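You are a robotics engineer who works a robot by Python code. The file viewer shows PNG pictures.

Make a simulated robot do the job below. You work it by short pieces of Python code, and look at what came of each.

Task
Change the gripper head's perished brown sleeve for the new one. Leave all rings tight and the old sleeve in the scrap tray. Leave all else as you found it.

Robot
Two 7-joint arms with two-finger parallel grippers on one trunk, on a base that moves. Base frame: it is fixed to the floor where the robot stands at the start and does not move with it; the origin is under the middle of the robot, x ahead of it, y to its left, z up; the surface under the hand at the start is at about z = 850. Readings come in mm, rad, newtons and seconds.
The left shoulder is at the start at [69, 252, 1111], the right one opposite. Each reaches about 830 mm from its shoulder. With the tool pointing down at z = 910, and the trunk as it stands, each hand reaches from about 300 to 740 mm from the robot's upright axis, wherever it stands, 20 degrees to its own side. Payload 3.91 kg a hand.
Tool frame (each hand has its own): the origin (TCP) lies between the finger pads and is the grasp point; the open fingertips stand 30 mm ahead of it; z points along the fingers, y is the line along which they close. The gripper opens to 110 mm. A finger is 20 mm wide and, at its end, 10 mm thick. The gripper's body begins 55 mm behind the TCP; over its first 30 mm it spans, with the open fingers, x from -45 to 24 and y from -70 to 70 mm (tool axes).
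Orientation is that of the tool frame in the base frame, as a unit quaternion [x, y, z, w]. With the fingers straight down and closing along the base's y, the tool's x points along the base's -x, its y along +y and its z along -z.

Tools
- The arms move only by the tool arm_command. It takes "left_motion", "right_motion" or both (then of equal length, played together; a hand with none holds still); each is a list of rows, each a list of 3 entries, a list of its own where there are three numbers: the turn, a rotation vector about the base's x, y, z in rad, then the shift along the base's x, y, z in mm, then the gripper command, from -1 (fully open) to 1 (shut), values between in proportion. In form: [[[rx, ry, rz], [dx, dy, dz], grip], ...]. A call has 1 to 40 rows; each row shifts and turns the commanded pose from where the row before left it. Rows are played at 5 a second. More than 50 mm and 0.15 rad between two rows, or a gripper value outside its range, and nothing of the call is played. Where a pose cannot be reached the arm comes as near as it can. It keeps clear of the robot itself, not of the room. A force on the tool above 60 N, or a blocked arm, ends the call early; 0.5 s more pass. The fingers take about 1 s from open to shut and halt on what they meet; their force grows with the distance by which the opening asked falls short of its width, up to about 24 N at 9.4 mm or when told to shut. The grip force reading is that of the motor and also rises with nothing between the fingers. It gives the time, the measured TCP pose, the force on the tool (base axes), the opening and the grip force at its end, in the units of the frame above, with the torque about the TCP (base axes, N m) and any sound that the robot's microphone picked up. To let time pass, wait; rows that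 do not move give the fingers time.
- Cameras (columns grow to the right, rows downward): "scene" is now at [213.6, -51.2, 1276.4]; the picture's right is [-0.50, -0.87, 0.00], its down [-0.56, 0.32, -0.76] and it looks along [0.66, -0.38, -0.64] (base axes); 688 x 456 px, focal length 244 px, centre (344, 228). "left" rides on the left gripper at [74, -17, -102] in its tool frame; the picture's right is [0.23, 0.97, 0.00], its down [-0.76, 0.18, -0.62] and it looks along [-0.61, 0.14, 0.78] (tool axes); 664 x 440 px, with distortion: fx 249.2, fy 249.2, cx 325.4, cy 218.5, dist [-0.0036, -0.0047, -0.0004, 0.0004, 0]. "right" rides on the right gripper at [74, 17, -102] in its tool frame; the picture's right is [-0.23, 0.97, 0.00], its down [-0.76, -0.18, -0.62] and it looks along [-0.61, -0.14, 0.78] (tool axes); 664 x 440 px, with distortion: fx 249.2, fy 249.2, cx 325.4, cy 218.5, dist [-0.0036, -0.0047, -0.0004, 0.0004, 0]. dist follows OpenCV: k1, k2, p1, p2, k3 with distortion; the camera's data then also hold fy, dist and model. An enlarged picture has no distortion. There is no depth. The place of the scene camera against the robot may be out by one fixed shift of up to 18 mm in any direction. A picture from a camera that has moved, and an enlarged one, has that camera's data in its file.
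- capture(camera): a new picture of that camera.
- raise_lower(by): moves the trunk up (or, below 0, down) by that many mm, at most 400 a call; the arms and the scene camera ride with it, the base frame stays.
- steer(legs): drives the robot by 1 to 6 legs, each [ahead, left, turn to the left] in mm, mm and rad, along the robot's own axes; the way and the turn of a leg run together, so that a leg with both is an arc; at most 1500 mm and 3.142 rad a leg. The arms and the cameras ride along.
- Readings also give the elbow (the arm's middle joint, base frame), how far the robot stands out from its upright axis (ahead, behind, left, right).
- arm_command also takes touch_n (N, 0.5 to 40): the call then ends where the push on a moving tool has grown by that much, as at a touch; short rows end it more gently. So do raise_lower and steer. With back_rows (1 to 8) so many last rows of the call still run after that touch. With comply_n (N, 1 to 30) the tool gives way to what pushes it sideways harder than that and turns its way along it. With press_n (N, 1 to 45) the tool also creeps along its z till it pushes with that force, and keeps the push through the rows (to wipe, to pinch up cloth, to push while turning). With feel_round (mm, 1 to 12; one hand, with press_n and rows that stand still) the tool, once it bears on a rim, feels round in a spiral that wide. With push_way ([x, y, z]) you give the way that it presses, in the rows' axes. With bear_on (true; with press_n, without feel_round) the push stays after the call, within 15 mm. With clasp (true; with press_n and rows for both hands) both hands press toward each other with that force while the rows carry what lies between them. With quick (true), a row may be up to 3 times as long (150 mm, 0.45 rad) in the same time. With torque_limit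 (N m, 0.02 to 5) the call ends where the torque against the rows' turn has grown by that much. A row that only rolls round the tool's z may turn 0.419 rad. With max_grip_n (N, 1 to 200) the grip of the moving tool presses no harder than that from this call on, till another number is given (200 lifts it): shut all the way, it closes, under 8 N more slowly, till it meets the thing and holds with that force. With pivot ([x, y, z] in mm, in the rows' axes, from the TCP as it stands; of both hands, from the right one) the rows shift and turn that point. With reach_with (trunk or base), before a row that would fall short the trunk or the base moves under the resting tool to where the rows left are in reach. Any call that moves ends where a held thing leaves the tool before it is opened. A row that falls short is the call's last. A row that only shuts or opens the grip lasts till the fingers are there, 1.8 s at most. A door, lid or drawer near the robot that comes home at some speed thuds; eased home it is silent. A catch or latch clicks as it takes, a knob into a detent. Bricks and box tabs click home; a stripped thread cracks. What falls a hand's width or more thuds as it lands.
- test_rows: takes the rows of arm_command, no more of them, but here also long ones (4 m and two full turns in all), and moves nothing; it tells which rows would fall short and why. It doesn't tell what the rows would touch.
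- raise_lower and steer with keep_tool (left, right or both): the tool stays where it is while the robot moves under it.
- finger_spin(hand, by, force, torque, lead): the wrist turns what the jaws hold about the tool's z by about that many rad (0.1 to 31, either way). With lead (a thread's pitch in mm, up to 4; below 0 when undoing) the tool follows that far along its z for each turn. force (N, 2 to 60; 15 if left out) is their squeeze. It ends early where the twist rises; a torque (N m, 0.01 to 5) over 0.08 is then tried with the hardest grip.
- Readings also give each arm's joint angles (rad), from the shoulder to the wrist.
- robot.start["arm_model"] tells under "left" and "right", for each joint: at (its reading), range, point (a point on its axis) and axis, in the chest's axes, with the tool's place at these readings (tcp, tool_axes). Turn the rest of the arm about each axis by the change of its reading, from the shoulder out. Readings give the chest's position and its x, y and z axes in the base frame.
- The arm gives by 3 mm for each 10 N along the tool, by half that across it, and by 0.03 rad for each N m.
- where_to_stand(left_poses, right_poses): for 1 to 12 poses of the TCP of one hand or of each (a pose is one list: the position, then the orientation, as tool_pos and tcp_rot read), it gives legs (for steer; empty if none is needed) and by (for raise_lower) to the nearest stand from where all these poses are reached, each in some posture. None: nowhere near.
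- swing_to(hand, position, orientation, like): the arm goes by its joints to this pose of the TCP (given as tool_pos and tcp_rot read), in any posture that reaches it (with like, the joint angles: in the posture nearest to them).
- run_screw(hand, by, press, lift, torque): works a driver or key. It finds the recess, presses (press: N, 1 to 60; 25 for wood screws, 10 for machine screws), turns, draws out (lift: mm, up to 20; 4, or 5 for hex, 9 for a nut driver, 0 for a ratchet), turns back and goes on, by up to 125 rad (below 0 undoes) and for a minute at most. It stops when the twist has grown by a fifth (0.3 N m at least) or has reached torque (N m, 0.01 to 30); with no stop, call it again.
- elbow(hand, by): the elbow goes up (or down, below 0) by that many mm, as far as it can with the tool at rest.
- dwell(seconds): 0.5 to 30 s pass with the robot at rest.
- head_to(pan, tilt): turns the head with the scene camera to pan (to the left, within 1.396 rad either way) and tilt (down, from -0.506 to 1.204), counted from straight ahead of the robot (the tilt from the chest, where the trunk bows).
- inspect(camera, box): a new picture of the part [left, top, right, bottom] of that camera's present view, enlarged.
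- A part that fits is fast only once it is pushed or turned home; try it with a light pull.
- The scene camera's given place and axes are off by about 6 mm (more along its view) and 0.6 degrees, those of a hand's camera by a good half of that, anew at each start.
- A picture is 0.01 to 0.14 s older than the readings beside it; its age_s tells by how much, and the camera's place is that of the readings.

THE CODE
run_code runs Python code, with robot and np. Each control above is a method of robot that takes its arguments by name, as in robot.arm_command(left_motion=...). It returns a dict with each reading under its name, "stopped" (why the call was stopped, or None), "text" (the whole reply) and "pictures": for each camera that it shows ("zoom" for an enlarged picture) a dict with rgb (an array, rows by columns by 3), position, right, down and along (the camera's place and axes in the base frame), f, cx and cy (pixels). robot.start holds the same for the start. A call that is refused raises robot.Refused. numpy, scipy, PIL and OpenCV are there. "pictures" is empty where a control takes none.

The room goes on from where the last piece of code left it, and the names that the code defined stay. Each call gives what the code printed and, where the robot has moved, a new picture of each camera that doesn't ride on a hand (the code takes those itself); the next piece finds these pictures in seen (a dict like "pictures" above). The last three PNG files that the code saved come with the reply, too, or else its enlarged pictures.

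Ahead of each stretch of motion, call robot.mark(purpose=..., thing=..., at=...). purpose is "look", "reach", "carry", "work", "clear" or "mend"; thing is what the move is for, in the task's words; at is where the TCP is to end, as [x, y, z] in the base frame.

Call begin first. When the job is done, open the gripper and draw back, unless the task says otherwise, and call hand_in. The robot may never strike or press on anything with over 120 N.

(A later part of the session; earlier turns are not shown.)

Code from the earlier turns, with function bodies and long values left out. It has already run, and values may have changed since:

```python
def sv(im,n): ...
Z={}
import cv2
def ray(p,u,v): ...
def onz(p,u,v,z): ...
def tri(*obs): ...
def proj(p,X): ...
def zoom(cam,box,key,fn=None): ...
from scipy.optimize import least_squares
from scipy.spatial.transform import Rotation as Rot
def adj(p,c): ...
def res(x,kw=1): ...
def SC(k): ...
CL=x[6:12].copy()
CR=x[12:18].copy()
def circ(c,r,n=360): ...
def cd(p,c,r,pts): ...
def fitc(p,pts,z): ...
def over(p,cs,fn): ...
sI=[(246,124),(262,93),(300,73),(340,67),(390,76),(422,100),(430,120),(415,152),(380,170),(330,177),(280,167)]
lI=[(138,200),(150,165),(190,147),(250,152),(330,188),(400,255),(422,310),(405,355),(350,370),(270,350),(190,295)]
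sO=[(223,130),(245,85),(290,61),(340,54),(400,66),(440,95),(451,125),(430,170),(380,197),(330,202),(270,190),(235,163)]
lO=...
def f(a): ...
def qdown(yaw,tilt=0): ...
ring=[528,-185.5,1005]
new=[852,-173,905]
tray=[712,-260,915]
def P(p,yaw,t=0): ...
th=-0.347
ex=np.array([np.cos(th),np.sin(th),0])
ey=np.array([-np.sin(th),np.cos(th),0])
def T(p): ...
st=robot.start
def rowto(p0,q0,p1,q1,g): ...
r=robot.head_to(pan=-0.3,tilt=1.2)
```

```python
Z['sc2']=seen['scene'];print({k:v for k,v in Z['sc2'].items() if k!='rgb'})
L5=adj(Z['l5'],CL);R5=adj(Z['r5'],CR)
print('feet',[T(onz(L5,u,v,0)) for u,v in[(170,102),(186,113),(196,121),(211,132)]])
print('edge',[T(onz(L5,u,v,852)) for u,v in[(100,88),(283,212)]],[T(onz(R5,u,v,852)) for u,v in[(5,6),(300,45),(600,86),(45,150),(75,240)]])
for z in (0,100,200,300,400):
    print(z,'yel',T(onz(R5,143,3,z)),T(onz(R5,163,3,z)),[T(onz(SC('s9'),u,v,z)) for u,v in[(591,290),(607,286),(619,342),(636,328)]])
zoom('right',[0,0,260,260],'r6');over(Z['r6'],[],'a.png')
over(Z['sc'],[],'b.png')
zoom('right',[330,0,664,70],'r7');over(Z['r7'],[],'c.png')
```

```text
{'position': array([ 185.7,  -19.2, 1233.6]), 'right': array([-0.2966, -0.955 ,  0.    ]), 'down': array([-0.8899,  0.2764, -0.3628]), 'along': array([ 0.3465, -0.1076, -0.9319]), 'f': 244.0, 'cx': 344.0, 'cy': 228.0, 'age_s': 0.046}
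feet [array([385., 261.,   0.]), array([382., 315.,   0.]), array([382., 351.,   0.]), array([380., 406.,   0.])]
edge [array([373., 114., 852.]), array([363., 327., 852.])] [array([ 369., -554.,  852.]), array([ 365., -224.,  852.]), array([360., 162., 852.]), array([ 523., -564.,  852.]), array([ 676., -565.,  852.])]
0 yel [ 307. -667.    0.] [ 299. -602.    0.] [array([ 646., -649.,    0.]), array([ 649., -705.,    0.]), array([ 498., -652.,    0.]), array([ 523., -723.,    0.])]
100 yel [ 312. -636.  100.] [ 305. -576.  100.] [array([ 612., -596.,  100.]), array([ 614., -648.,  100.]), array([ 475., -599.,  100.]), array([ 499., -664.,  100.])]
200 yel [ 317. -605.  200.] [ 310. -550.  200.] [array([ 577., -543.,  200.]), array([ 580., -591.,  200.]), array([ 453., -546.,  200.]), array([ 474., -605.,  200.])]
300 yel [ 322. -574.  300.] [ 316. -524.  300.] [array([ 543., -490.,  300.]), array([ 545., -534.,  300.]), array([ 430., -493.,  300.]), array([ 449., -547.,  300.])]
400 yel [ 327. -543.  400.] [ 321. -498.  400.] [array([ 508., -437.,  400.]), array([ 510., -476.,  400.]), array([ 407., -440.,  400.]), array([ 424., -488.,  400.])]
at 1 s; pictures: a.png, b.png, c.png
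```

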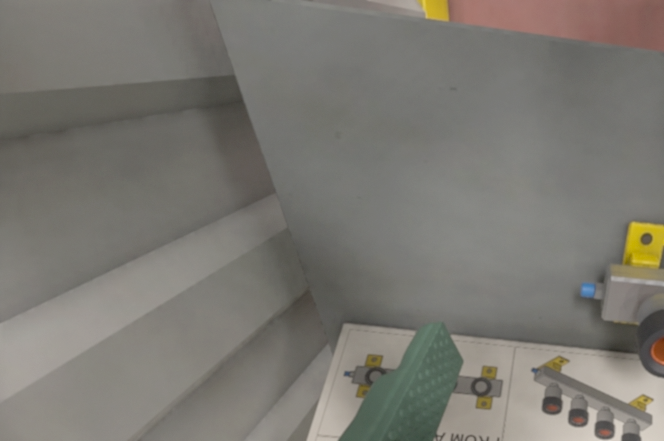

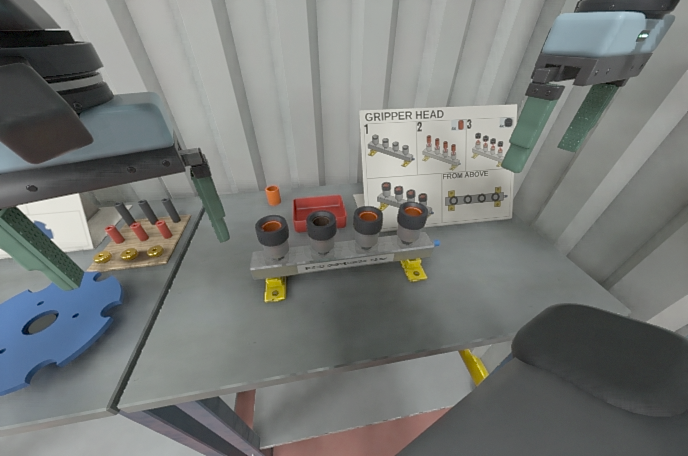

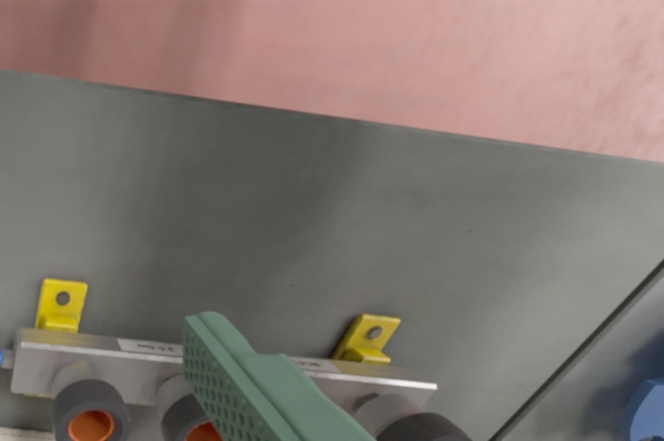

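```python
AM=st['arm_model']
def fk(h,q,cp=None,ca=None):
    m=AM[h];cp=np.array(st['chest position'] if cp is None else cp);ca=np.array(st['chest axes'] if ca is None else ca).T
    R=np.eye(3);t=np.zeros(3);pts=[]
    for i in range(7):
        p=np.array(m['point'][i]);a=np.array(m['axis'][i]);a=a/np.linalg.norm(a)
        pts.append(R@p+t)
        Ri=Rot.from_rotvec(a*(q[i]-m['at'][i])).as_matrix()
        t=R@(p-Ri@p)+t;R=R@Ri
    tcp=R@np.array(m['tcp'])+t;Rt=R@np.array(m['tool_axes']).T
    return cp+ca@tcp,ca@Rt,[cp+ca@p for p in pts]
def iks(h,pos,quat,cp=None,ca=None,n=40,seed=0,q0=None):
    rg=np.array(AM[h]['range']);Rt=Rot.from_quat(quat);rs=np.random.RandomState(seed);out=[]
    for k in range(n):
        qi=rs.uniform(rg[:,0],rg[:,1]) if q0 is None else np.clip(np.array(q0)+rs.randn(7)*0.3*(k>0),rg[:,0]+1e-3,rg[:,1]-1e-3)
        def f(q):
            p,R,_=fk(h,q,cp,ca);return np.r_[(p-pos)/100,(Rot.from_matrix(R)*Rt.inv()).as_rotvec()]
        s=least_squares(f,qi,bounds=(rg[:,0],rg[:,1]),max_nfev=60)
        if s.cost<1e-6: out.append((s.x,np.min(np.minimum(s.x-rg[:,0],rg[:,1]-s.x)[:6]),fk(h,s.x,cp,ca)[2][3]))
    return sorted(out,key=lambda a:-a[1])
print(fk('left',st['left_joint angles'])[0],fk('right',st['right_joint angles'])[0],fk('right',st['right_joint angles'])[2][3])
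np.set_printoptions(suppress=True,precision=2,linewidth=160)
for h,p,q in[('right',[470,116,1005],qdown(0.6)),('right',[470,116,1100],qdown(0.6)),('left',[732,307,915],qdown(0.15,0.35)),('left',[470,116,1010],qdown(0.0,0.35))]:
    print(h,p)
    for a in iks(h,np.array(p,float),q,n=16)[:7]: print('  ',a[0],round(a[1],2),a[2].round(0))
    print(robot.where_to_stand(**{h+'_poses':[p+q]})['text'])
```

```text
[ 432.70929491   27.23734427 1132.55972731] [ 332.01345157 -397.24867685 1178.71283555] [  78.03082727 -544.4336706  1272.38984729]
right [470, 116, 1005]
   [ 2.28 -0.12 -1.56  1.28 -1.37  1.61 -2.34] 0.28 [ 390. -182. 1176.]
   [ 2.24 -0.12 -1.52  1.28  1.72 -1.65  0.81] 0.28 [ 392. -181. 1166.]
   [ 2.46 -0.14 -1.8   1.28 -1.12  1.43 -2.4 ] 0.26 [ 375. -176. 1226.]
   [ 2.05 -0.16 -1.26  1.28 -1.7   1.86 -2.33] 0.14 [ 395. -171. 1110.]
   [ 1.94 -0.2  -1.12  1.28  1.28 -1.98  0.79] 0.02 [ 390. -159. 1080.]
   [ 1.93 -0.21 -1.1   1.28  1.26 -2.    0.78] 0.01 [ 389. -157. 1076.]
   [ 1.92 -0.21 -1.09  1.28  1.25 -2.    0.78] 0.01 [ 389. -156. 1075.]
legs: [[75.0, 0.0, 0.0]]
by: 100.0
right [470, 116, 1100]
   [ 2.6  -0.16 -1.72  1.13 -1.01  1.59 -2.48] 0.24 [ 353. -169. 1267.]
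   [ 2.41 -0.16 -1.45  1.13  1.85 -1.77  0.74] 0.24 [ 375. -169. 1221.]
   [ 2.6  -0.16 -1.73  1.13 -1.    1.59 -2.48] 0.24 [ 352. -169. 1269.]
   [ 2.24 -0.2  -1.19  1.13 -1.56  1.95 -2.37] 0.05 [ 384. -157. 1175.]
   [ 2.23 -0.21 -1.17  1.13  1.55 -1.97  0.77] 0.04 [ 385. -155. 1171.]
   [ 2.21 -0.22 -1.14  1.13 -1.62  1.99 -2.37] 0.02 [ 385. -153. 1166.]
   [ 2.21 -0.22 -1.13  1.13  1.51 -2.    0.77] 0.01 [ 385. -153. 1165.]
legs: [[0.0, 0.0, 0.262]]
by: 100.0
left [732, 307, 915]
   [ 2.02  0.52 -1.5   0.93  1.31 -1.28  0.58] 0.73 [ 374.  391. 1094.]
   [ 1.87  0.49 -1.14  0.93  1.04 -1.41  0.53] 0.59 [ 373.  383. 1059.]
   [ 1.85  0.48 -1.11  0.93 -2.12  1.43 -2.62] 0.58 [ 373.  382. 1056.]
   [ 1.79  0.45 -0.94  0.93  0.89 -1.48  0.48] 0.52 [ 373.  373. 1040.]
   [ 1.69  0.35 -0.62  0.93  0.62 -1.58  0.37] 0.42 [ 374.  350. 1013.]
   [ 1.62 -0.05  0.28  0.93 -0.27 -1.66 -0.06] 0.35 [382. 245. 990.]
   [ 1.66  0.31 -0.5   0.93 -2.63  1.61 -2.82] 0.23 [ 375.  339. 1004.]
legs: [[75.0, 0.0, 0.0]]
by: -100.0
left [470, 116, 1010]
   [ 2.53  0.59 -1.82  2.11 -1.6   1.37 -1.64] 0.41 [ 336.  414. 1231.]
   [ 2.15  0.61 -1.4   2.11  1.38 -1.69  1.47] 0.32 [ 359.  417. 1138.]
   [ 2.04  0.58 -1.28  2.11  1.33 -1.79  1.45] 0.22 [ 364.  412. 1110.]
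   [ 1.85  0.51 -1.06  2.11 -1.92  1.98 -1.75] 0.03 [ 369.  393. 1057.]
   [ 1.84  0.51 -1.05  2.11 -1.93  1.98 -1.75] 0.02 [ 369.  392. 1054.]
   [ 1.82  0.5  -1.03  2.11  1.2  -2.    1.38] 0.01 [ 369.  389. 1049.]
   [ 1.82  0.5  -1.03  2.11 -1.94  2.   -1.76] 0.01 [ 369.  389. 1049.]
legs: []
by: 0.0
at 1 s; pictures: scene
```

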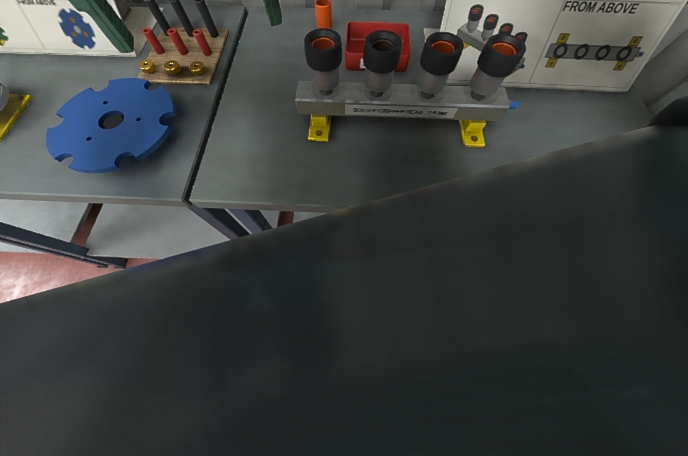

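```python
cupT=np.array([559.5,5.5]);newT=np.array([860,127.]);trayT=np.array([750,10.])
def rf(pT,b,h):
    d=pT-np.array(b);c,s=np.cos(-h),np.sin(-h);return [float(c*d[0]-s*d[1]+3.7),float(s*d[0]+c*d[1]-1.2)]
def tr(h,p,q):
    r=robot.test_rows(**{h+'_motion':[rowto(st[h+'_tool_pos'],st[h+'_tcp_rot'],p,q,-1)]})['text']
    if 'fall short' not in r: return 'OK'
    i=r.find('rad;');return r[i+5:].split('; with reach')[0][:110]
for b,h in[((78,40),-0.15),((78,70),-0.2),((78,100),-0.25),((78,120),-0.3)]:
    c=rf(cupT,b,h);n=rf(newT,b,h);t=rf(trayT,b,h);print(b,h,np.round(c),np.round(n),np.round(t))
    print('  R',tr('right',c+[1005],qdown(0.5)),'|',tr('right',c+[1075],qdown(0.5)))
    print('  Lcup',tr('left',c+[1015],qdown(-0.3,0.0)),'|',tr('left',c+[1070],qdown(-0.3,0.35)))
    print('  Ltray',tr('left',t+[915],qdown(-0.3,0.2)))
    print('  Lnew',tr('left',n+[910],qdown(0,0.35)),'|',tr('left',n+[910],qdown(0,0.5)))
```

```text
(78, 40) -0.15 [485.  37.] [764. 202.] [673.  70.]
  R the last pose is in reach with the trunk moved by 100.0 mm | the last pose is in reach with the trunk moved by 100.0 mm
  Lcup OK | OK
  Ltray OK
  Lnew OK | OK
(78, 70) -0.2 [488.  31.] [759. 210.] [674.  74.]
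  R the last pose is in reach with the trunk moved by 100.0 mm | the last pose is in reach with the trunk moved by 100.0 mm
  Lcup OK | OK
  Ltray OK
  Lnew OK | OK
(78, 100) -0.25 [494.  26.] [755. 218.] [677.  78.]
  R the last pose is in reach with the trunk moved by 100.0 mm | the last pose is in reach with the trunk moved by 100.0 mm
  Lcup OK | OK
  Ltray OK
  Lnew OK | OK
(78, 120) -0.3 [498.  32.] [749. 237.] [678.  92.]
  R the last pose is in reach with the trunk moved by 100.0 mm | the last pose is in reach with the trunk moved by 100.0 mm
  Lcup OK | OK
  Ltray OK
  Lnew OK | OK
at 1 s; pictures: scene
```

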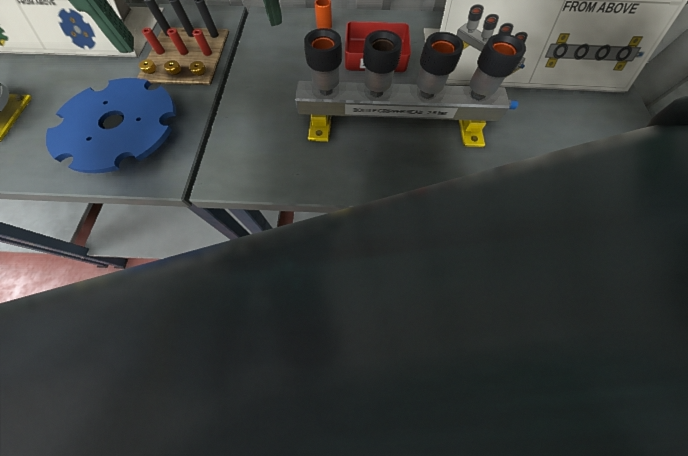

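```python
def path(p0,q0,wps,n=None,step=40,rstep=0.12,g0=None):
    """wps: list of (pos,quat,grip); straight pieces, cut to rows"""
    rows=[];p=np.array(p0,float);q=Rot.from_quat(q0)
    for w in wps:
        p1=np.array(w[0],float);q1=Rot.from_quat(w[1]);rv=(q1*q.inv()).as_rotvec();d=p1-p
        k=w[3] if len(w)>3 else max(1,int(np.ceil(max(np.linalg.norm(d)/step,np.linalg.norm(rv)/rstep))))
        rows+=[[(rv/k).tolist(),(d/k).tolist(),float(w[2])] for _ in range(k)];p=p1;q=q1
    return rows
for yaw in(0.0,0.5,1.0):
    R=path(st['right_tool_pos'],st['right_tcp_rot'],[([488,31,1090],qdown(yaw),-0.4,14),([488,31,1005],qdown(yaw),-0.4,4)])
    L=path(st['left_tool_pos'],st['left_tcp_rot'],[([470,290,1110],qdown(0,0.2),-0.2,10),([470,290,1110],qdown(0,0.2),-0.2,8)])
    print(yaw,robot.test_rows(left_motion=L,right_motion=R)['text'])
for a in iks('right',np.array([488,31,1005.]),qdown(0.5),n=16)[:7]: print('  ',a[0],round(a[1],2),a[2].round(0))
```

```text
0.0 right hand would fall short: row 9, 10, 11, 12, 13, 14 (row 9: joint 2 at its end (1 is at the shoulder); short by 3.0 mm and 0.0 rad; the last pose is in reach with the trunk moved by 100.0 mm; with reach_with the robot looks for a place from which the rows are in reach)
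0.5 right hand would fall short: row 9, 10, 11, 12, 13, 14 (row 9: joint 2 at its end (1 is at the shoulder); short by 3.0 mm and 0.0 rad; the last pose is in reach with the trunk moved by 100.0 mm; with reach_with the robot looks for a place from which the rows are in reach)
1.0 right hand would fall short: row 10, 11, 12, 13, 14 (row 10: joint 2 at its end (1 is at the shoulder); short by 35.0 mm and 0.07 rad; the last pose is in reach with the trunk moved by 100.0 mm; with reach_with the robot looks for a place from which the rows are in reach)
   [ 2.22  0.12 -1.5   1.49  1.71 -1.67  0.88] 0.34 [ 401. -263. 1160.]
   [ 2.22  0.12 -1.5   1.49  1.7  -1.67  0.88] 0.33 [ 401. -263. 1160.]
   [ 2.17  0.12 -1.44  1.49  1.65 -1.72  0.88] 0.28 [ 403. -261. 1146.]
   [ 2.07  0.1  -1.31  1.49 -1.6   1.83 -2.25] 0.18 [ 404. -256. 1117.]
   [ 2.02  0.08 -1.24  1.49  1.48 -1.89  0.88] 0.11 [ 404. -250. 1100.]
   [ 1.94  0.05 -1.14  1.49  1.39 -1.98  0.87] 0.03 [ 403. -242. 1079.]
   [ 1.92  0.04 -1.11  1.49 -1.78  2.   -2.28] 0.0 [ 402. -239. 1072.]
at 1 s; pictures: scene
```

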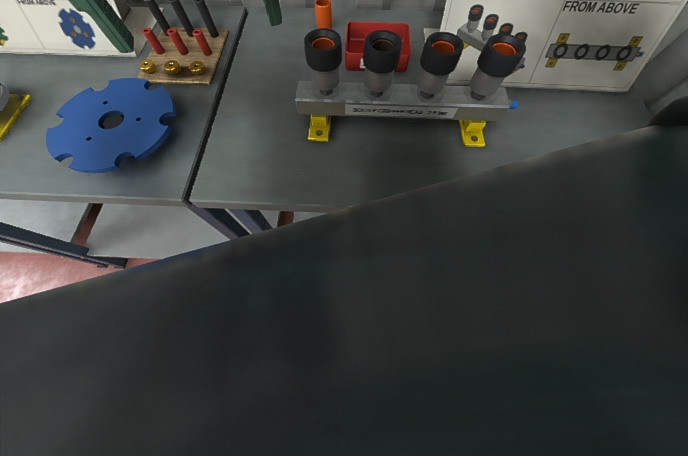

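```python
robot.mark(purpose='reach',thing="gripper head (stand in front of it)",at=[473,-159,1133])
robot.head_to(pan=0.12,tilt=0.72)
r=robot.steer(legs=[[79,64,-0.547]]);print(r['text']);cur=r
Z['l10']=robot.capture(camera='left')['pictures']['left'];sv(Z['l10']['rgb'],'a.png')
Z['r10']=robot.capture(camera='right')['pictures']['right'];sv(Z['r10']['rgb'],'b.png')
```

```text
t: 4.6
left_tool_pos: [474.2, -161.9, 1132.7]
left_tcp_rot: [0.271, 0.963, 0.0, 0.0]
left_wrist_force: [0.2, -0.8, -0.5]
left_moment: [0.04, 0.01, 0.02]
left_finger_gap: 110.0
left_finger_force: 0.1
left_joint angles: [2.307, 0.246, -1.197, 1.663, 1.854, -1.965, 1.517]
left_elbow: [581.3, 99.3, 1196.3]
right_tool_pos: [167.5, -471.0, 1178.4]
right_tcp_rot: [0.27, 0.963, 0.0, 0.0]
right_wrist_force: [-0.2, 0.1, 0.4]
right_moment: [-0.01, 0.01, 0.05]
right_finger_gap: 109.8
right_finger_force: 0.1
right_joint angles: [0.627, 2.033, 0.438, 2.007, -0.892, 1.826, -2.538]
right_elbow: [-126.9, -465.6, 1273.3]
trunk travel left (down, up): [-375.0, 139.0]
robot x, y, heading: [94.1, 40.9, -0.548]
stands out: [483.0, 299.0, 374.0, 624.0]
chest position: [135.4, 11.6, 1122.0]
chest axes: [[0.746, -0.457, -0.4844], [0.5223, 0.8527, -0.0001], [0.4131, -0.2529, 0.8748]]
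head pan, tilt: [0.12, 0.723]
at 5 s; pictures: scene, a.png, b.png
```

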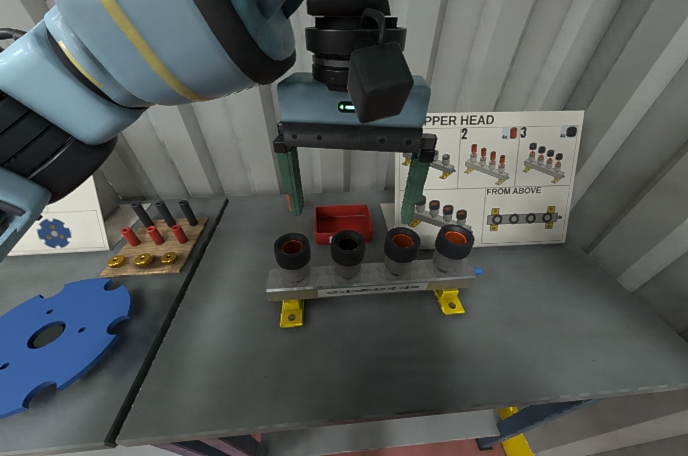

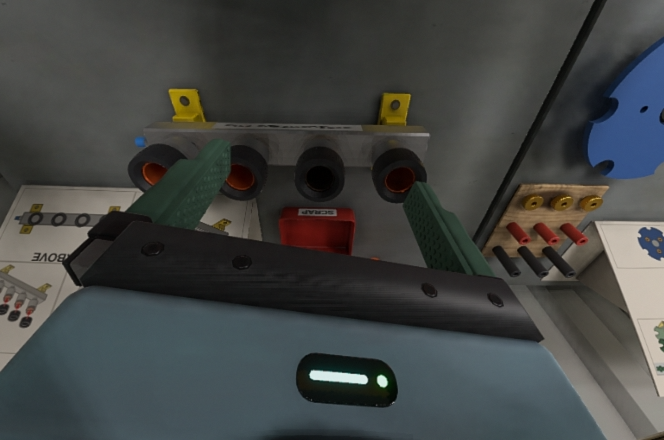

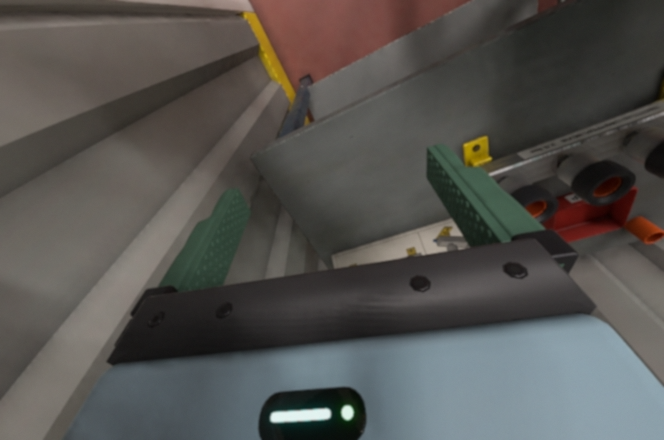

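```python
Z['sc3']=seen['scene']
zoom('right',[200,0,340,130],'r11');over(Z['r11'],[],'a.png')
zoom('left',[275,135,365,210],'l11');over(Z['l11'],[([528,-185.8,1001.4],27.1),([528,-185.8,1001.4],21.6)],'b.png')
zoom('scene',[515,120,590,185],'s11');over(Z['s11'],[],'c.png')
for u,v in[(243,14),(247,17),(260,45),(260,54),(272,80),(281,84)]: print(T(onz(Z['r10'],u,v,0)))
print(T(np.array(cur['right_elbow'])),T(np.array(cur['right_tool_pos'])))
```

```text
[  90. -644.    0.]
[ 104. -635.    0.]
[ 205. -640.    0.]
[ 232. -658.    0.]
[ 339. -665.    0.]
[ 370. -636.    0.]
[  39. -481. 1273.] [ 318. -386. 1178.]
at 5 s; pictures: a.png, b.png, c.png
```

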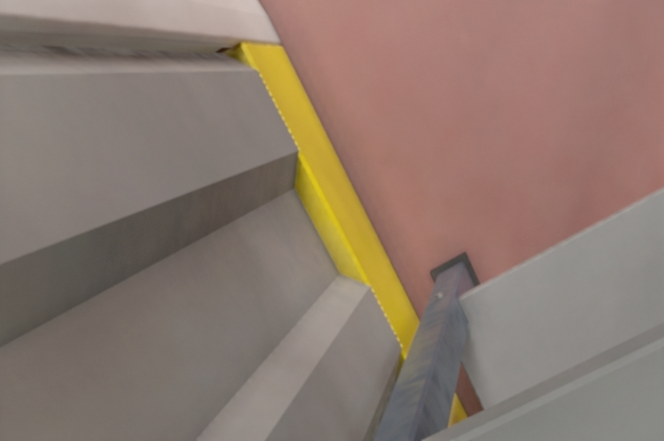

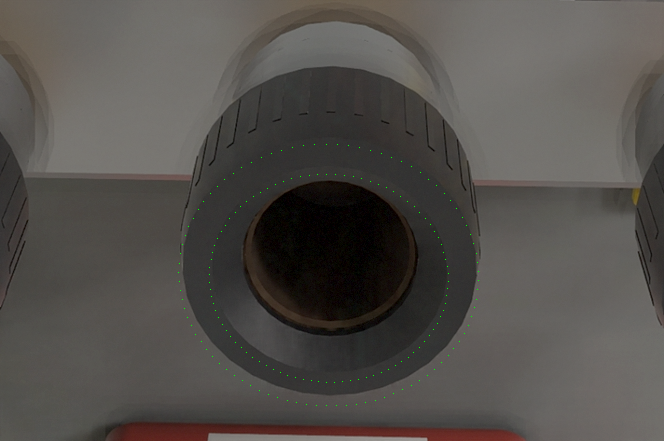

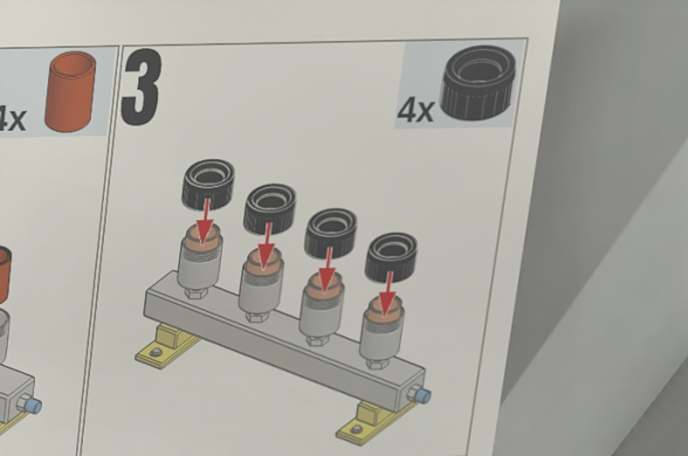

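```python
print('post',T(onz(Z['r11'],283,45,0)),T(onz(Z['r11'],260,2,0)))
def tool2w(c,h,pts):
    R=Rot.from_quat(c[h+'_tcp_rot']).as_matrix();return np.array(c[h+'_tool_pos'])+np.array(pts,float)@R.T
def gam(p,g=0.6): return (255*(np.ascontiguousarray(p['rgb'])/255.)**g).astype(np.uint8).copy()
def drawp(p,P,im,col=(255,0,0)):
    for q in proj(p,P): cv2.circle(im,(int(round(q[0])),int(round(q[1]))),1,col,-1)
    return im
def fingpts(gap):
    o=[]
    for s in(-1,1):
        for xx in(-10,0,10):
            for zz in range(30,-31,-5): o.append([xx,s*gap/2,zz])
    return o
for k,box,fn in[('l12',[150,130,260,240],'a.png'),('l13',[385,170,495,280],'b.png')]:
    zoom('left',box,k);sv(drawp(Z[k],tool2w(cur,'left',fingpts(110)),gam(Z[k])),fn)
zoom('left',[120,75,440,215],'l14');sv(gam(Z['l14']),'c.png')
```

```text
post [ 107. -597.    0.] [  64. -599.    0.]
at 5 s; pictures: a.png, b.png, c.png
```

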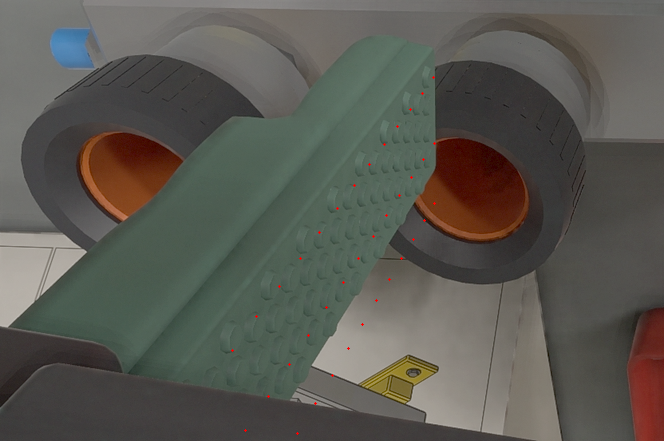

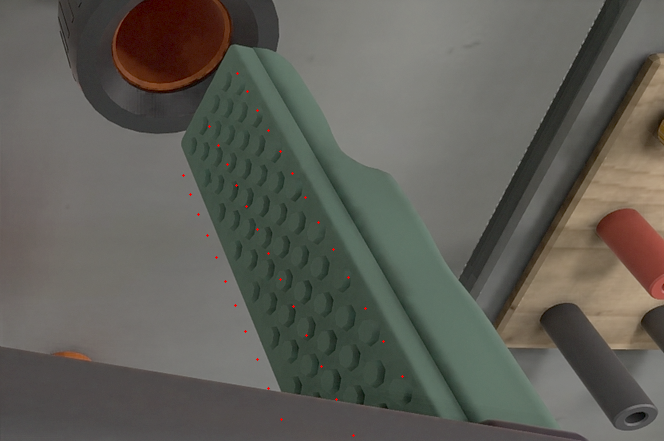

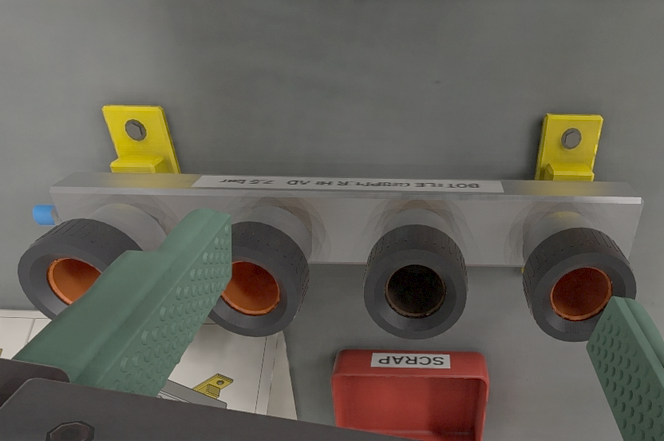

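```python
zoom('left',[150,80,260,150],'l15');sv(gam(Z['l15']),'a.png')
zoom('left',[335,82,445,152],'l16');sv(gam(Z['l16']),'b.png')
zoom('scene',[260,225,480,335],'s12');sv(gam(Z['s12']),'c.png')
```

```text
at 5 s; pictures: a.png, b.png, c.png
```

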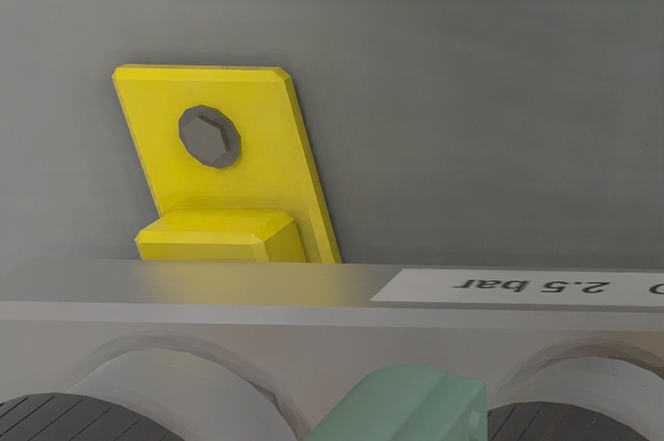

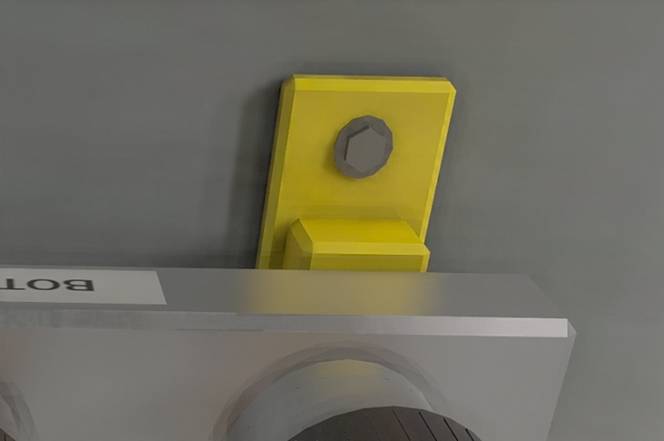

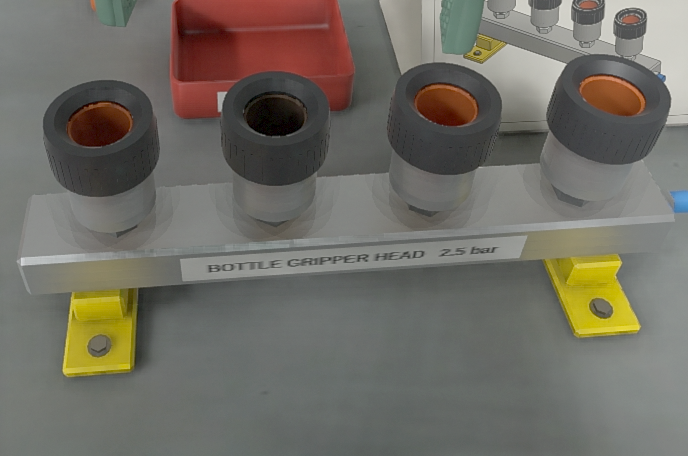

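```python
def cadj(p,c):
    q=dict(p);B=np.stack([p['right'],p['down'],p['along']],1)
    q['position']=np.array(p['position'])+B@c[:3];B2=B@Rot.from_rotvec(c[3:6]).as_matrix()
    q['right'],q['down'],q['along']=B2.T
    return q
obs={
'boltL':[('s5',247,343),('l2',346,156),('r1',511,127),('l16',366,150),('s12',98,344)],
'boltR':[('s6',374,355),('l3',85,67),('r1',125,84),('l15',206,139),('s12',602,306)],
'labLT':[('s5',391,168),('l2',152,181),('l16',166,304),('s12',180,259)],
'labLB':[('s5',399,215),('l2',175,157),('l16',155,271),('s12',183,282)],
'labRT':[('s6',272,267),('l3',187,361),('r1',198,148),('l15',370,301),('s12',527,235)],
'labRB':[('s6',268,300),('l3',296,350),('r1',191,135),('l15',402,268),('s12',520,258)],
'sl4':[('s6',358,76),('r1',159,244),('s12',612,96)],
'sl3':[('s6',155,97),('l1',100,168),('s12',446,105)],
}
names=list(obs)
fin=[('l12',434,50,1,-1),('l12',436,168,-1,-1),('l13',232,45,1,1),('l13',181,139,-1,1)]
def cp_(k,pts,p,c,r):
    t=np.linspace(0,2*np.pi,721);P=proj(p,np.stack([c[0]+r*np.cos(t),c[1]+r*np.sin(t),np.full(721,c[2])],1));o=[]
    for q in np.array(pts,float):
        i=np.argmin(np.linalg.norm(P[:-1]-q,axis=1));d=P[i+1]-P[i];d/=np.linalg.norm(d);o.append((d[0]*(q[1]-P[i][1])-d[1]*(q[0]-P[i][0]))/p['f'])
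    return o
nO=[(183,262),(190,310),(230,363),(280,387),(330,394),(380,387),(430,361),(470,310),(479,262)]
cur0=cur
def res(x,fw=1):
    C=dict(s=x[:6],l=x[6:12],r=x[12:18]);o=[]
    o+=list(C['s'][:3]/10)+list(C['s'][3:]/0.008)
    for k in 'lr': o+=list(C[k][:3]/3)+list(C[k][3:]/0.005)
    g=lambda k:cadj(Z[k],C[k[0]])
    for i,n in enumerate(names):
        X=x[27+3*i:30+3*i]
        for k,u,v in obs[n]:
            p=g(k);o+=list((proj(p,X)[0]-[u,v])/p['f']/(0.004 if n[:2]=='sl' else 0.0015))
    c=x[18:21]
    for k,pts,rr in[('s8',sI,x[21]),('l4',lI,x[21]),('s8',sO,x[22]),('l4',lO,x[22]),('l11',nO,x[22])]:
        o+=list(np.array(cp_(k,pts,g(k),c,rr))/0.003)
    w,hy,tz=x[23:26];o+=[(w-9.5)/0.7,(hy-55.5)/1,(tz-30)/1,x[26]]
    for k,u,v,sx,sy in fin:
        p=g(k);o+=list(fw*(proj(p,tool2w(cur0,'left',[[sx*w,sy*hy,tz]]))[0]-[u,v])/p['f']/0.004)
    return np.array(o)
x0=np.concatenate([np.zeros(18),[528,-185.8,1001,21.6,27.1,9.5,55.5,30,0]]+[tri(*[(Z[k],u,v) for k,u,v in obs[n]])[0] for n in names])
np.set_printoptions(precision=4)
for fw in(0,1):
    s=least_squares(res,x0,args=(fw,),x_scale='jac');x=s.x
    print(fw,s.cost,'\n',x[:18].reshape(3,6),'\n',x[18:27])
    for i,n in enumerate(names): print(n,x[27+3*i:30+3*i].round(1),end=' ')
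    print('\n',res(x,1)[-8:].round(2))
    if fw==0: xA=x.copy()
```

```text
0 18.489014497958657 
 [[ 1.028   7.0373 -3.6151 -0.0023 -0.0036 -0.0016]
 [ 1.9203  3.022  -1.34   -0.0019 -0.0001  0.0045]
 [-0.4415 -1.6033  2.379  -0.0008 -0.0027  0.0032]] 
 [ 532.4294 -184.925   997.8674   21.8179   27.3782    9.5      55.5      30.       -0.    ]
boltL [525.3 -70.2 860. ] boltR [ 424.7 -351.6  859.8] labLT [ 528.  -124.6  907.2] labLB [ 527.9 -124.6  885.5] labRT [ 460.8 -311.7  907.3] labRB [ 460.9 -312.3  884.6] sl4 [ 473.4 -353.9  990.7] sl3 [ 500.9 -267.5  993.5] 
 [-4.07  2.65 -3.95  3.08 -2.29  2.39 -2.09  3.29]
1 20.31598562978187 
 [[ 2.54    5.41   -4.4211 -0.0025 -0.0033  0.0004]
 [ 0.3005  5.0521 -2.243   0.0002 -0.0011  0.0078]
 [-1.3676 -1.3014  1.8673 -0.0009 -0.0035  0.0051]] 
 [ 532.7868 -186.8946  998.9567   21.8349   27.3929    9.3447   55.4696   30.3002    0.    ]
boltL [525.5 -71.7 861.4] boltR [ 424.  -352.6  861.6] labLT [ 528.1 -126.2  908.6] labLB [ 527.9 -126.1  886.9] labRT [ 460.2 -313.   908.9] labRB [ 460.3 -313.5  886.2] sl4 [ 472.5 -355.1  992.4] sl3 [ 501.  -269.6  994.5] 
 [-0.19  0.42 -0.3   0.36 -0.36 -0.54  0.09  0.06]
at 5 s; pictures: none, as the robot has not moved
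```

```python
def G(gap): return 1-gap/55.
cmd=dict(p=np.array(cur['left_tool_pos'],float),q=list(cur['left_tcp_rot']))
def show(r):
    print('stop',r['stopped'],'t',r['t'],'pos',r['left_tool_pos'],'rot',r['left_tcp_rot'],'F',r['left_wrist_force'],'M',r['left_moment'],'gap',r['left_finger_gap'],'gf',r['left_finger_force'])
    print('  q',r['left_joint angles'],'elbow',r['left_elbow'],'chest',r['chest position'])
def rows_to(wps,**k): return path(cur['left_tool_pos'],cur['left_tcp_rot'],wps,**k)
def go(wps,step=40,rstep=0.12,test=True,**kw):
    global cur
    rows=rows_to(wps,step=step,rstep=rstep)
    if test:
        t=robot.test_rows(left_motion=rows)['text']
        if 'fall short' in t: print('NOT MOVED',t);return None
    cur=robot.arm_command(left_motion=rows,**kw);show(cur);return cur
def cap(k,fn=None):
    Z[k]=robot.capture(camera='left')['pictures']['left'];PO[k]=cur
    if fn: sv(gam(Z[k],0.7),fn)
PO={}
yaw=-1.35
robot.mark(purpose='reach',thing="ring over the brown sleeve",at=[532.8,-186.9,1006])
go([([532.8,-186.9,1048],qdown(yaw),G(78),7)])
cap('l20','a.png')
zoom('left',[225,105,425,240],'l21')
c=x[18:21];p=cadj(Z['l21'],x[6:12]);over(p,[(c,x[21]),(c,x[22])],'b.png')
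```

```text
stop None t 6.5 pos [533.3, -186.6, 1046.1] rot [0.626, 0.78, -0.001, 0.0] F [-0.5, -0.4, 1.0] M [0.0, -0.02, 0.0] gap 77.8 gf 0.1
  q [2.276, 0.297, -1.457, 1.58, 1.768, -1.737, 0.506] elbow [591.6, 111.4, 1181.5] chest [136.2, 13.3, 1120.6]
at 6 s; pictures: scene, a.png, b.png
```

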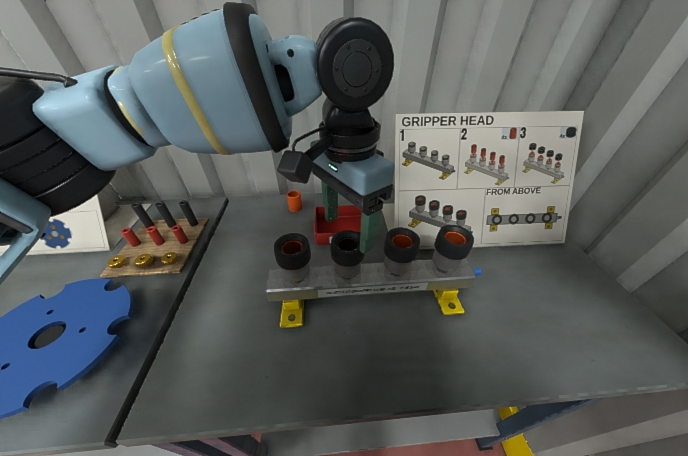

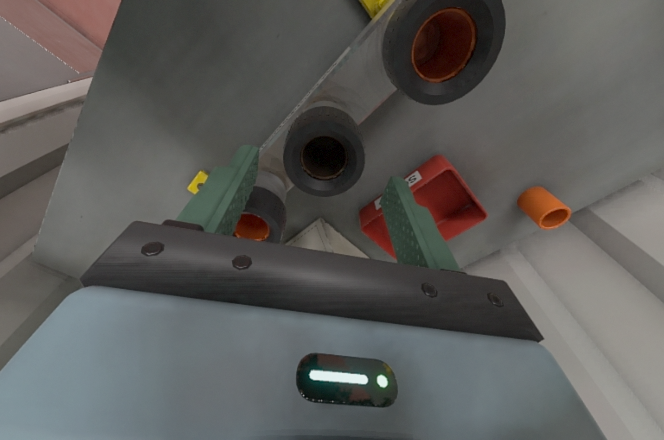

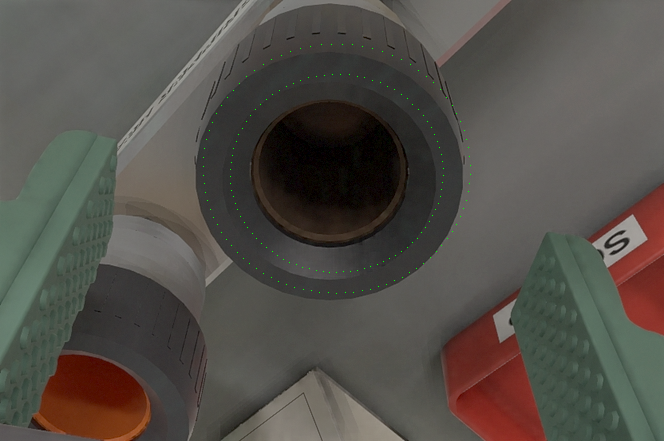

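```python
from scipy.ndimage import map_coordinates,gaussian_filter
def edges(p,c,r,a0,a1,w=10,n=24,sign=0,chan=None):
    """edge points near the projected circle; angles are image angles (deg, 0=right, 90=down) about the projected centre"""
    im=p['rgb'].astype(float);im=im.mean(2) if chan is None else im@np.array(chan);im=gaussian_filter(im,1.0)
    P=proj(p,circ(c,r,721));C=proj(p,c)[0];ang=np.degrees(np.arctan2(*(P-C).T[::-1]));out=[]
    for a in np.linspace(a0,a1,n):
        i=np.argmin(np.abs((ang[:-1]-a+180)%360-180));d=P[i+1]-P[i];nr=np.array([d[1],-d[0]])/np.linalg.norm(d)
        if nr@(P[i]-C)<0: nr=-nr
        t=np.arange(-w,w+.01,.25);S=P[i]+t[:,None]*nr;tg=np.array([-nr[1],nr[0]])
        v=np.mean([map_coordinates(im,(S+k*tg).T[::-1],order=1,mode='nearest') for k in(-2,-1,0,1,2)],0);g=np.gradient(v)
        g=np.abs(g) if sign==0 else g*sign
        out.append(S[np.argmax(g)])
    return np.array(out)
def dots(p,sets,fn):
    im=gam(p)
    for S in sets:
        for q in S: cv2.circle(im,(int(round(q[0])),int(round(q[1]))),1,(0,255,0),-1)
    sv(im,fn)
c=x[18:21].copy();CLc=x[6:12].copy()
E={}
E['l21']=edges(cadj(Z['l21'],CLc),c,27.4,20,160,w=14,sign=1)
E['l11']=edges(cadj(Z['l11'],CLc),c,27.4,15,165,w=14,sign=1)
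dots(Z['l21'],[E['l21']],'a.png');dots(Z['l11'],[E['l11']],'b.png')
zoom('left',[500,170,590,245],'l22');sv(gam(Z['l22']),'c.png')
```

```text
at 6 s; pictures: a.png, b.png, c.png
```

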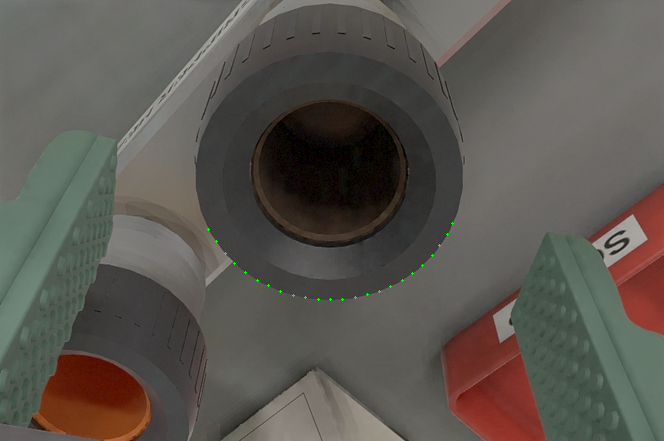

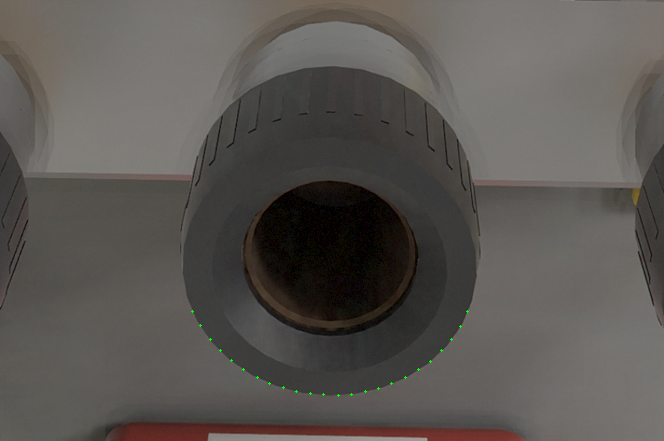

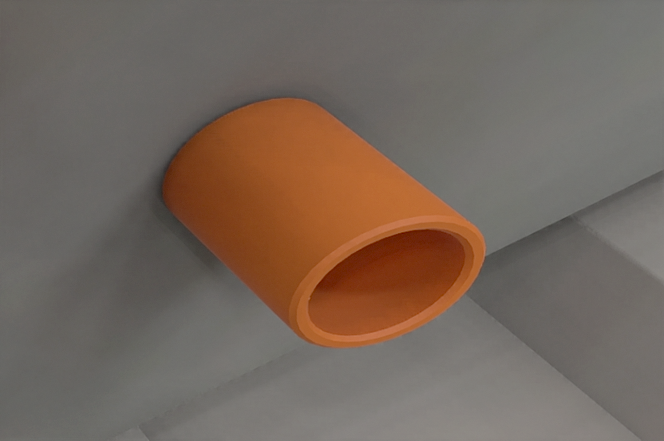

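```python
obs['new']=[('l22',387,282),('s7',332,143)];names=list(obs)
cur1=cur
fin2=[('l21',118,139,1,-1),('l21',111,232,-1,-1),('l21',547,232,1,1),('l21',513,318,-1,1)]
f21=[(224,180),(232,220),(270,262),(330,277),(390,257),(427,215),(435,175)]
stand0={'s5','s6','s7','s8','l1','l2','l3','l4','r1'}
def res(x,fw=1):
    C=dict(s=x[:6],l=x[6:12],r=x[12:18]);o=[];od=x[-3:]
    o+=list(C['s'][:3]/10)+list(C['s'][3:]/0.008)+[od[0]/1.5,od[1]/1.5,od[2]/0.003]
    for k in 'lr': o+=list(C[k][:3]/3)+list(C[k][3:]/0.005)
    def g(k):
        p=cadj(Z[k],C[k[0]])
        if k in stand0:
            R=Rot.from_euler('z',od[2]).as_matrix();p=adj(p,np.r_[R@p['position']-p['position']+[od[0],od[1],0],0,0,od[2]])
        return p
    for i,n in enumerate(names):
        X=x[27+3*i:30+3*i]
        for k,u,v in obs[n]:
            p=g(k);o+=list((proj(p,X)[0]-[u,v])/p['f']/(0.004 if n[:2]=='sl' else 0.002))
    c=x[18:21]
    for k,pts,rr in[('s8',sI,x[21]),('l4',lI,x[21]),('s8',sO,x[22]),('l4',lO,x[22]),('l11',E['l11'],x[22]),('l21',E['l21'],x[22]),('l21',f21,x[21])]:
        o+=list(np.array(cp_(k,pts,g(k),c,rr))/0.004)
    w,hy,tz=x[23:26];o+=[(w-9.5)/0.7,(hy-55.5)/1,(tz-30)/1,x[26]]
    for F,cc,dg in[(fin,cur0,0),(fin2,cur1,(77.8-110)/2)]:
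      for k,u,v,sx,sy in F:
        p=g(k);o+=list(fw*(proj(p,tool2w(cc,'left',[[sx*w,sy*(hy+dg),tz]]))[0]-[u,v])/p['f']/0.005)
    return np.array(o)
x0=np.concatenate([x[:27+3*8],[852,-173,900],[0,0,0]])
for fw in(0,1):
    s=least_squares(res,x0,args=(fw,),x_scale='jac');xx=s.x
    print(fw,s.cost,'\n',xx[:18].reshape(3,6),'\n',xx[18:27],xx[-3:])
    for i,n in enumerate(names): print(n,xx[27+3*i:30+3*i].round(1),end=' ')
    print('\n',res(xx,1)[-16:].round(2))
```

```text
0 13.806849707354278 
 [[ 4.3714  7.7592 -4.0824 -0.0003 -0.0059  0.0006]
 [-0.2884  1.6789 -1.963  -0.0042 -0.0008  0.0067]
 [-1.1109 -1.7898  1.7872 -0.     -0.0034  0.0037]] 
 [ 530.4005 -186.8967  998.6826   21.6142   27.2601    9.5      55.5      30.        0.    ] [-0.3143 -0.3314  0.    ]
boltL [523.7 -72.3 861.5] boltR [ 423.2 -352.6  860.6] labLT [ 526.2 -126.5  908.7] labLB [ 526.1 -126.5  887. ] labRT [ 459.  -312.9  908.1] labRB [ 459.2 -313.5  885.5] sl4 [ 471.4 -355.1  991.6] sl3 [ 499.1 -269.4  993.9] new [ 878.5 -177.6  884. ] 
 [ 0.31  4.02  0.2   4.11  0.89  3.14  0.93  3.69  4.39  1.3   4.35  1.39  2.59 -0.09  2.   -1.33]
1 38.187598366626375 
 [[ 3.1355  5.4953 -5.5724  0.0002 -0.0054 -0.0007]
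 [ 1.2978  2.7092 -4.0967 -0.0083 -0.0021  0.004 ]
 [-1.0871 -0.0709  1.3155 -0.0016 -0.0025  0.0032]] 
 [ 531.4843 -186.3646 1001.2346   21.7044   27.3675    9.6142   56.4527   30.4119   -0.    ] [-0.4462 -0.3971  0.0002]
boltL [525.3 -71.7 862.8] boltR [ 424.6 -352.8  862.7] labLT [ 527.4 -126.   910.8] labLB [ 527.5 -126.   888.9] labRT [ 460.4 -313.   910.4] labRB [ 460.6 -313.5  887.7] sl4 [ 472.7 -355.1  993.9] sl3 [ 499.8 -268.6  997. ] new [ 879.  -177.1  886.7] 
 [-1.67  1.67 -1.63  1.81 -0.7   1.35 -0.57  1.9   2.06 -0.96  2.19 -0.83  1.3  -1.81  0.78 -3.06]
at 6 s; pictures: none, as the robot has not moved
```

```python
r=robot.capture(camera='left');print(r.keys());print({k:v for k,v in r['pictures']['left'].items() if k!='rgb'})
def camtool(p,c):
    R=Rot.from_quat(c['left_tcp_rot']).as_matrix();B=np.stack([p['right'],p['down'],p['along']],1)
    return R.T@(p['position']-np.array(c['left_tool_pos'])),R.T@B
for k,c_ in[('l0',st),('l10',cur0),('l12',cur0),('l20',cur1),('l21',cur1)]:
    a,b=camtool(Z[k],c_);print(k,a,b.T.ravel())
t=robot.test_rows(left_motion=[[[0,0,0],[0,0,0],G(78)]]);print(t.keys(),t['text'])
```

```text
dict_keys(['stopped', 'text', 'taken', 'pictures'])
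{'position': array([ 499.3, -118.2, 1149.1]), 'right': array([ 0.9022,  0.4312, -0.0029]), 'down': array([ 0.3387, -0.7042,  0.624 ]), 'along': array([ 0.2671, -0.564 , -0.7814]), 'f': 249.2, 'cx': 325.4, 'cy': 218.5, 'fy': 249.2, 'dist': array([-0.0036, -0.0047, -0.0004,  0.0004,  0.    ]), 'model': 'radial', 'age_s': 0.03}
l0 [  73.5639  -16.2474 -101.9474] [ 0.2269  0.9738 -0.0012 -0.7619  0.1768 -0.6231 -0.6067  0.1422  0.7822]
l10 [ 75.0826 -16.9441 -99.6   ] [ 0.2262  0.9741 -0.0009 -0.7627  0.1766 -0.6222 -0.6059  0.1415  0.7828]
l12 [ 75.0826 -16.9441 -99.6   ] [ 0.2262  0.9741 -0.0009 -0.7627  0.1766 -0.6222 -0.6059  0.1415  0.7828]
l20 [  74.0091  -18.5484 -103.0639] [ 0.2257  0.9742  0.0011 -0.7616  0.1773 -0.6233 -0.6075  0.1399  0.7819]
l21 [  74.0091  -18.5484 -103.0639] [ 0.2257  0.9742  0.0011 -0.7616  0.1773 -0.6233 -0.6075  0.1399  0.7819]
dict_keys(['stopped', 'text', 'every row is in reach', 'pictures']) every row is in reach
at 6 s; pictures: scene
```

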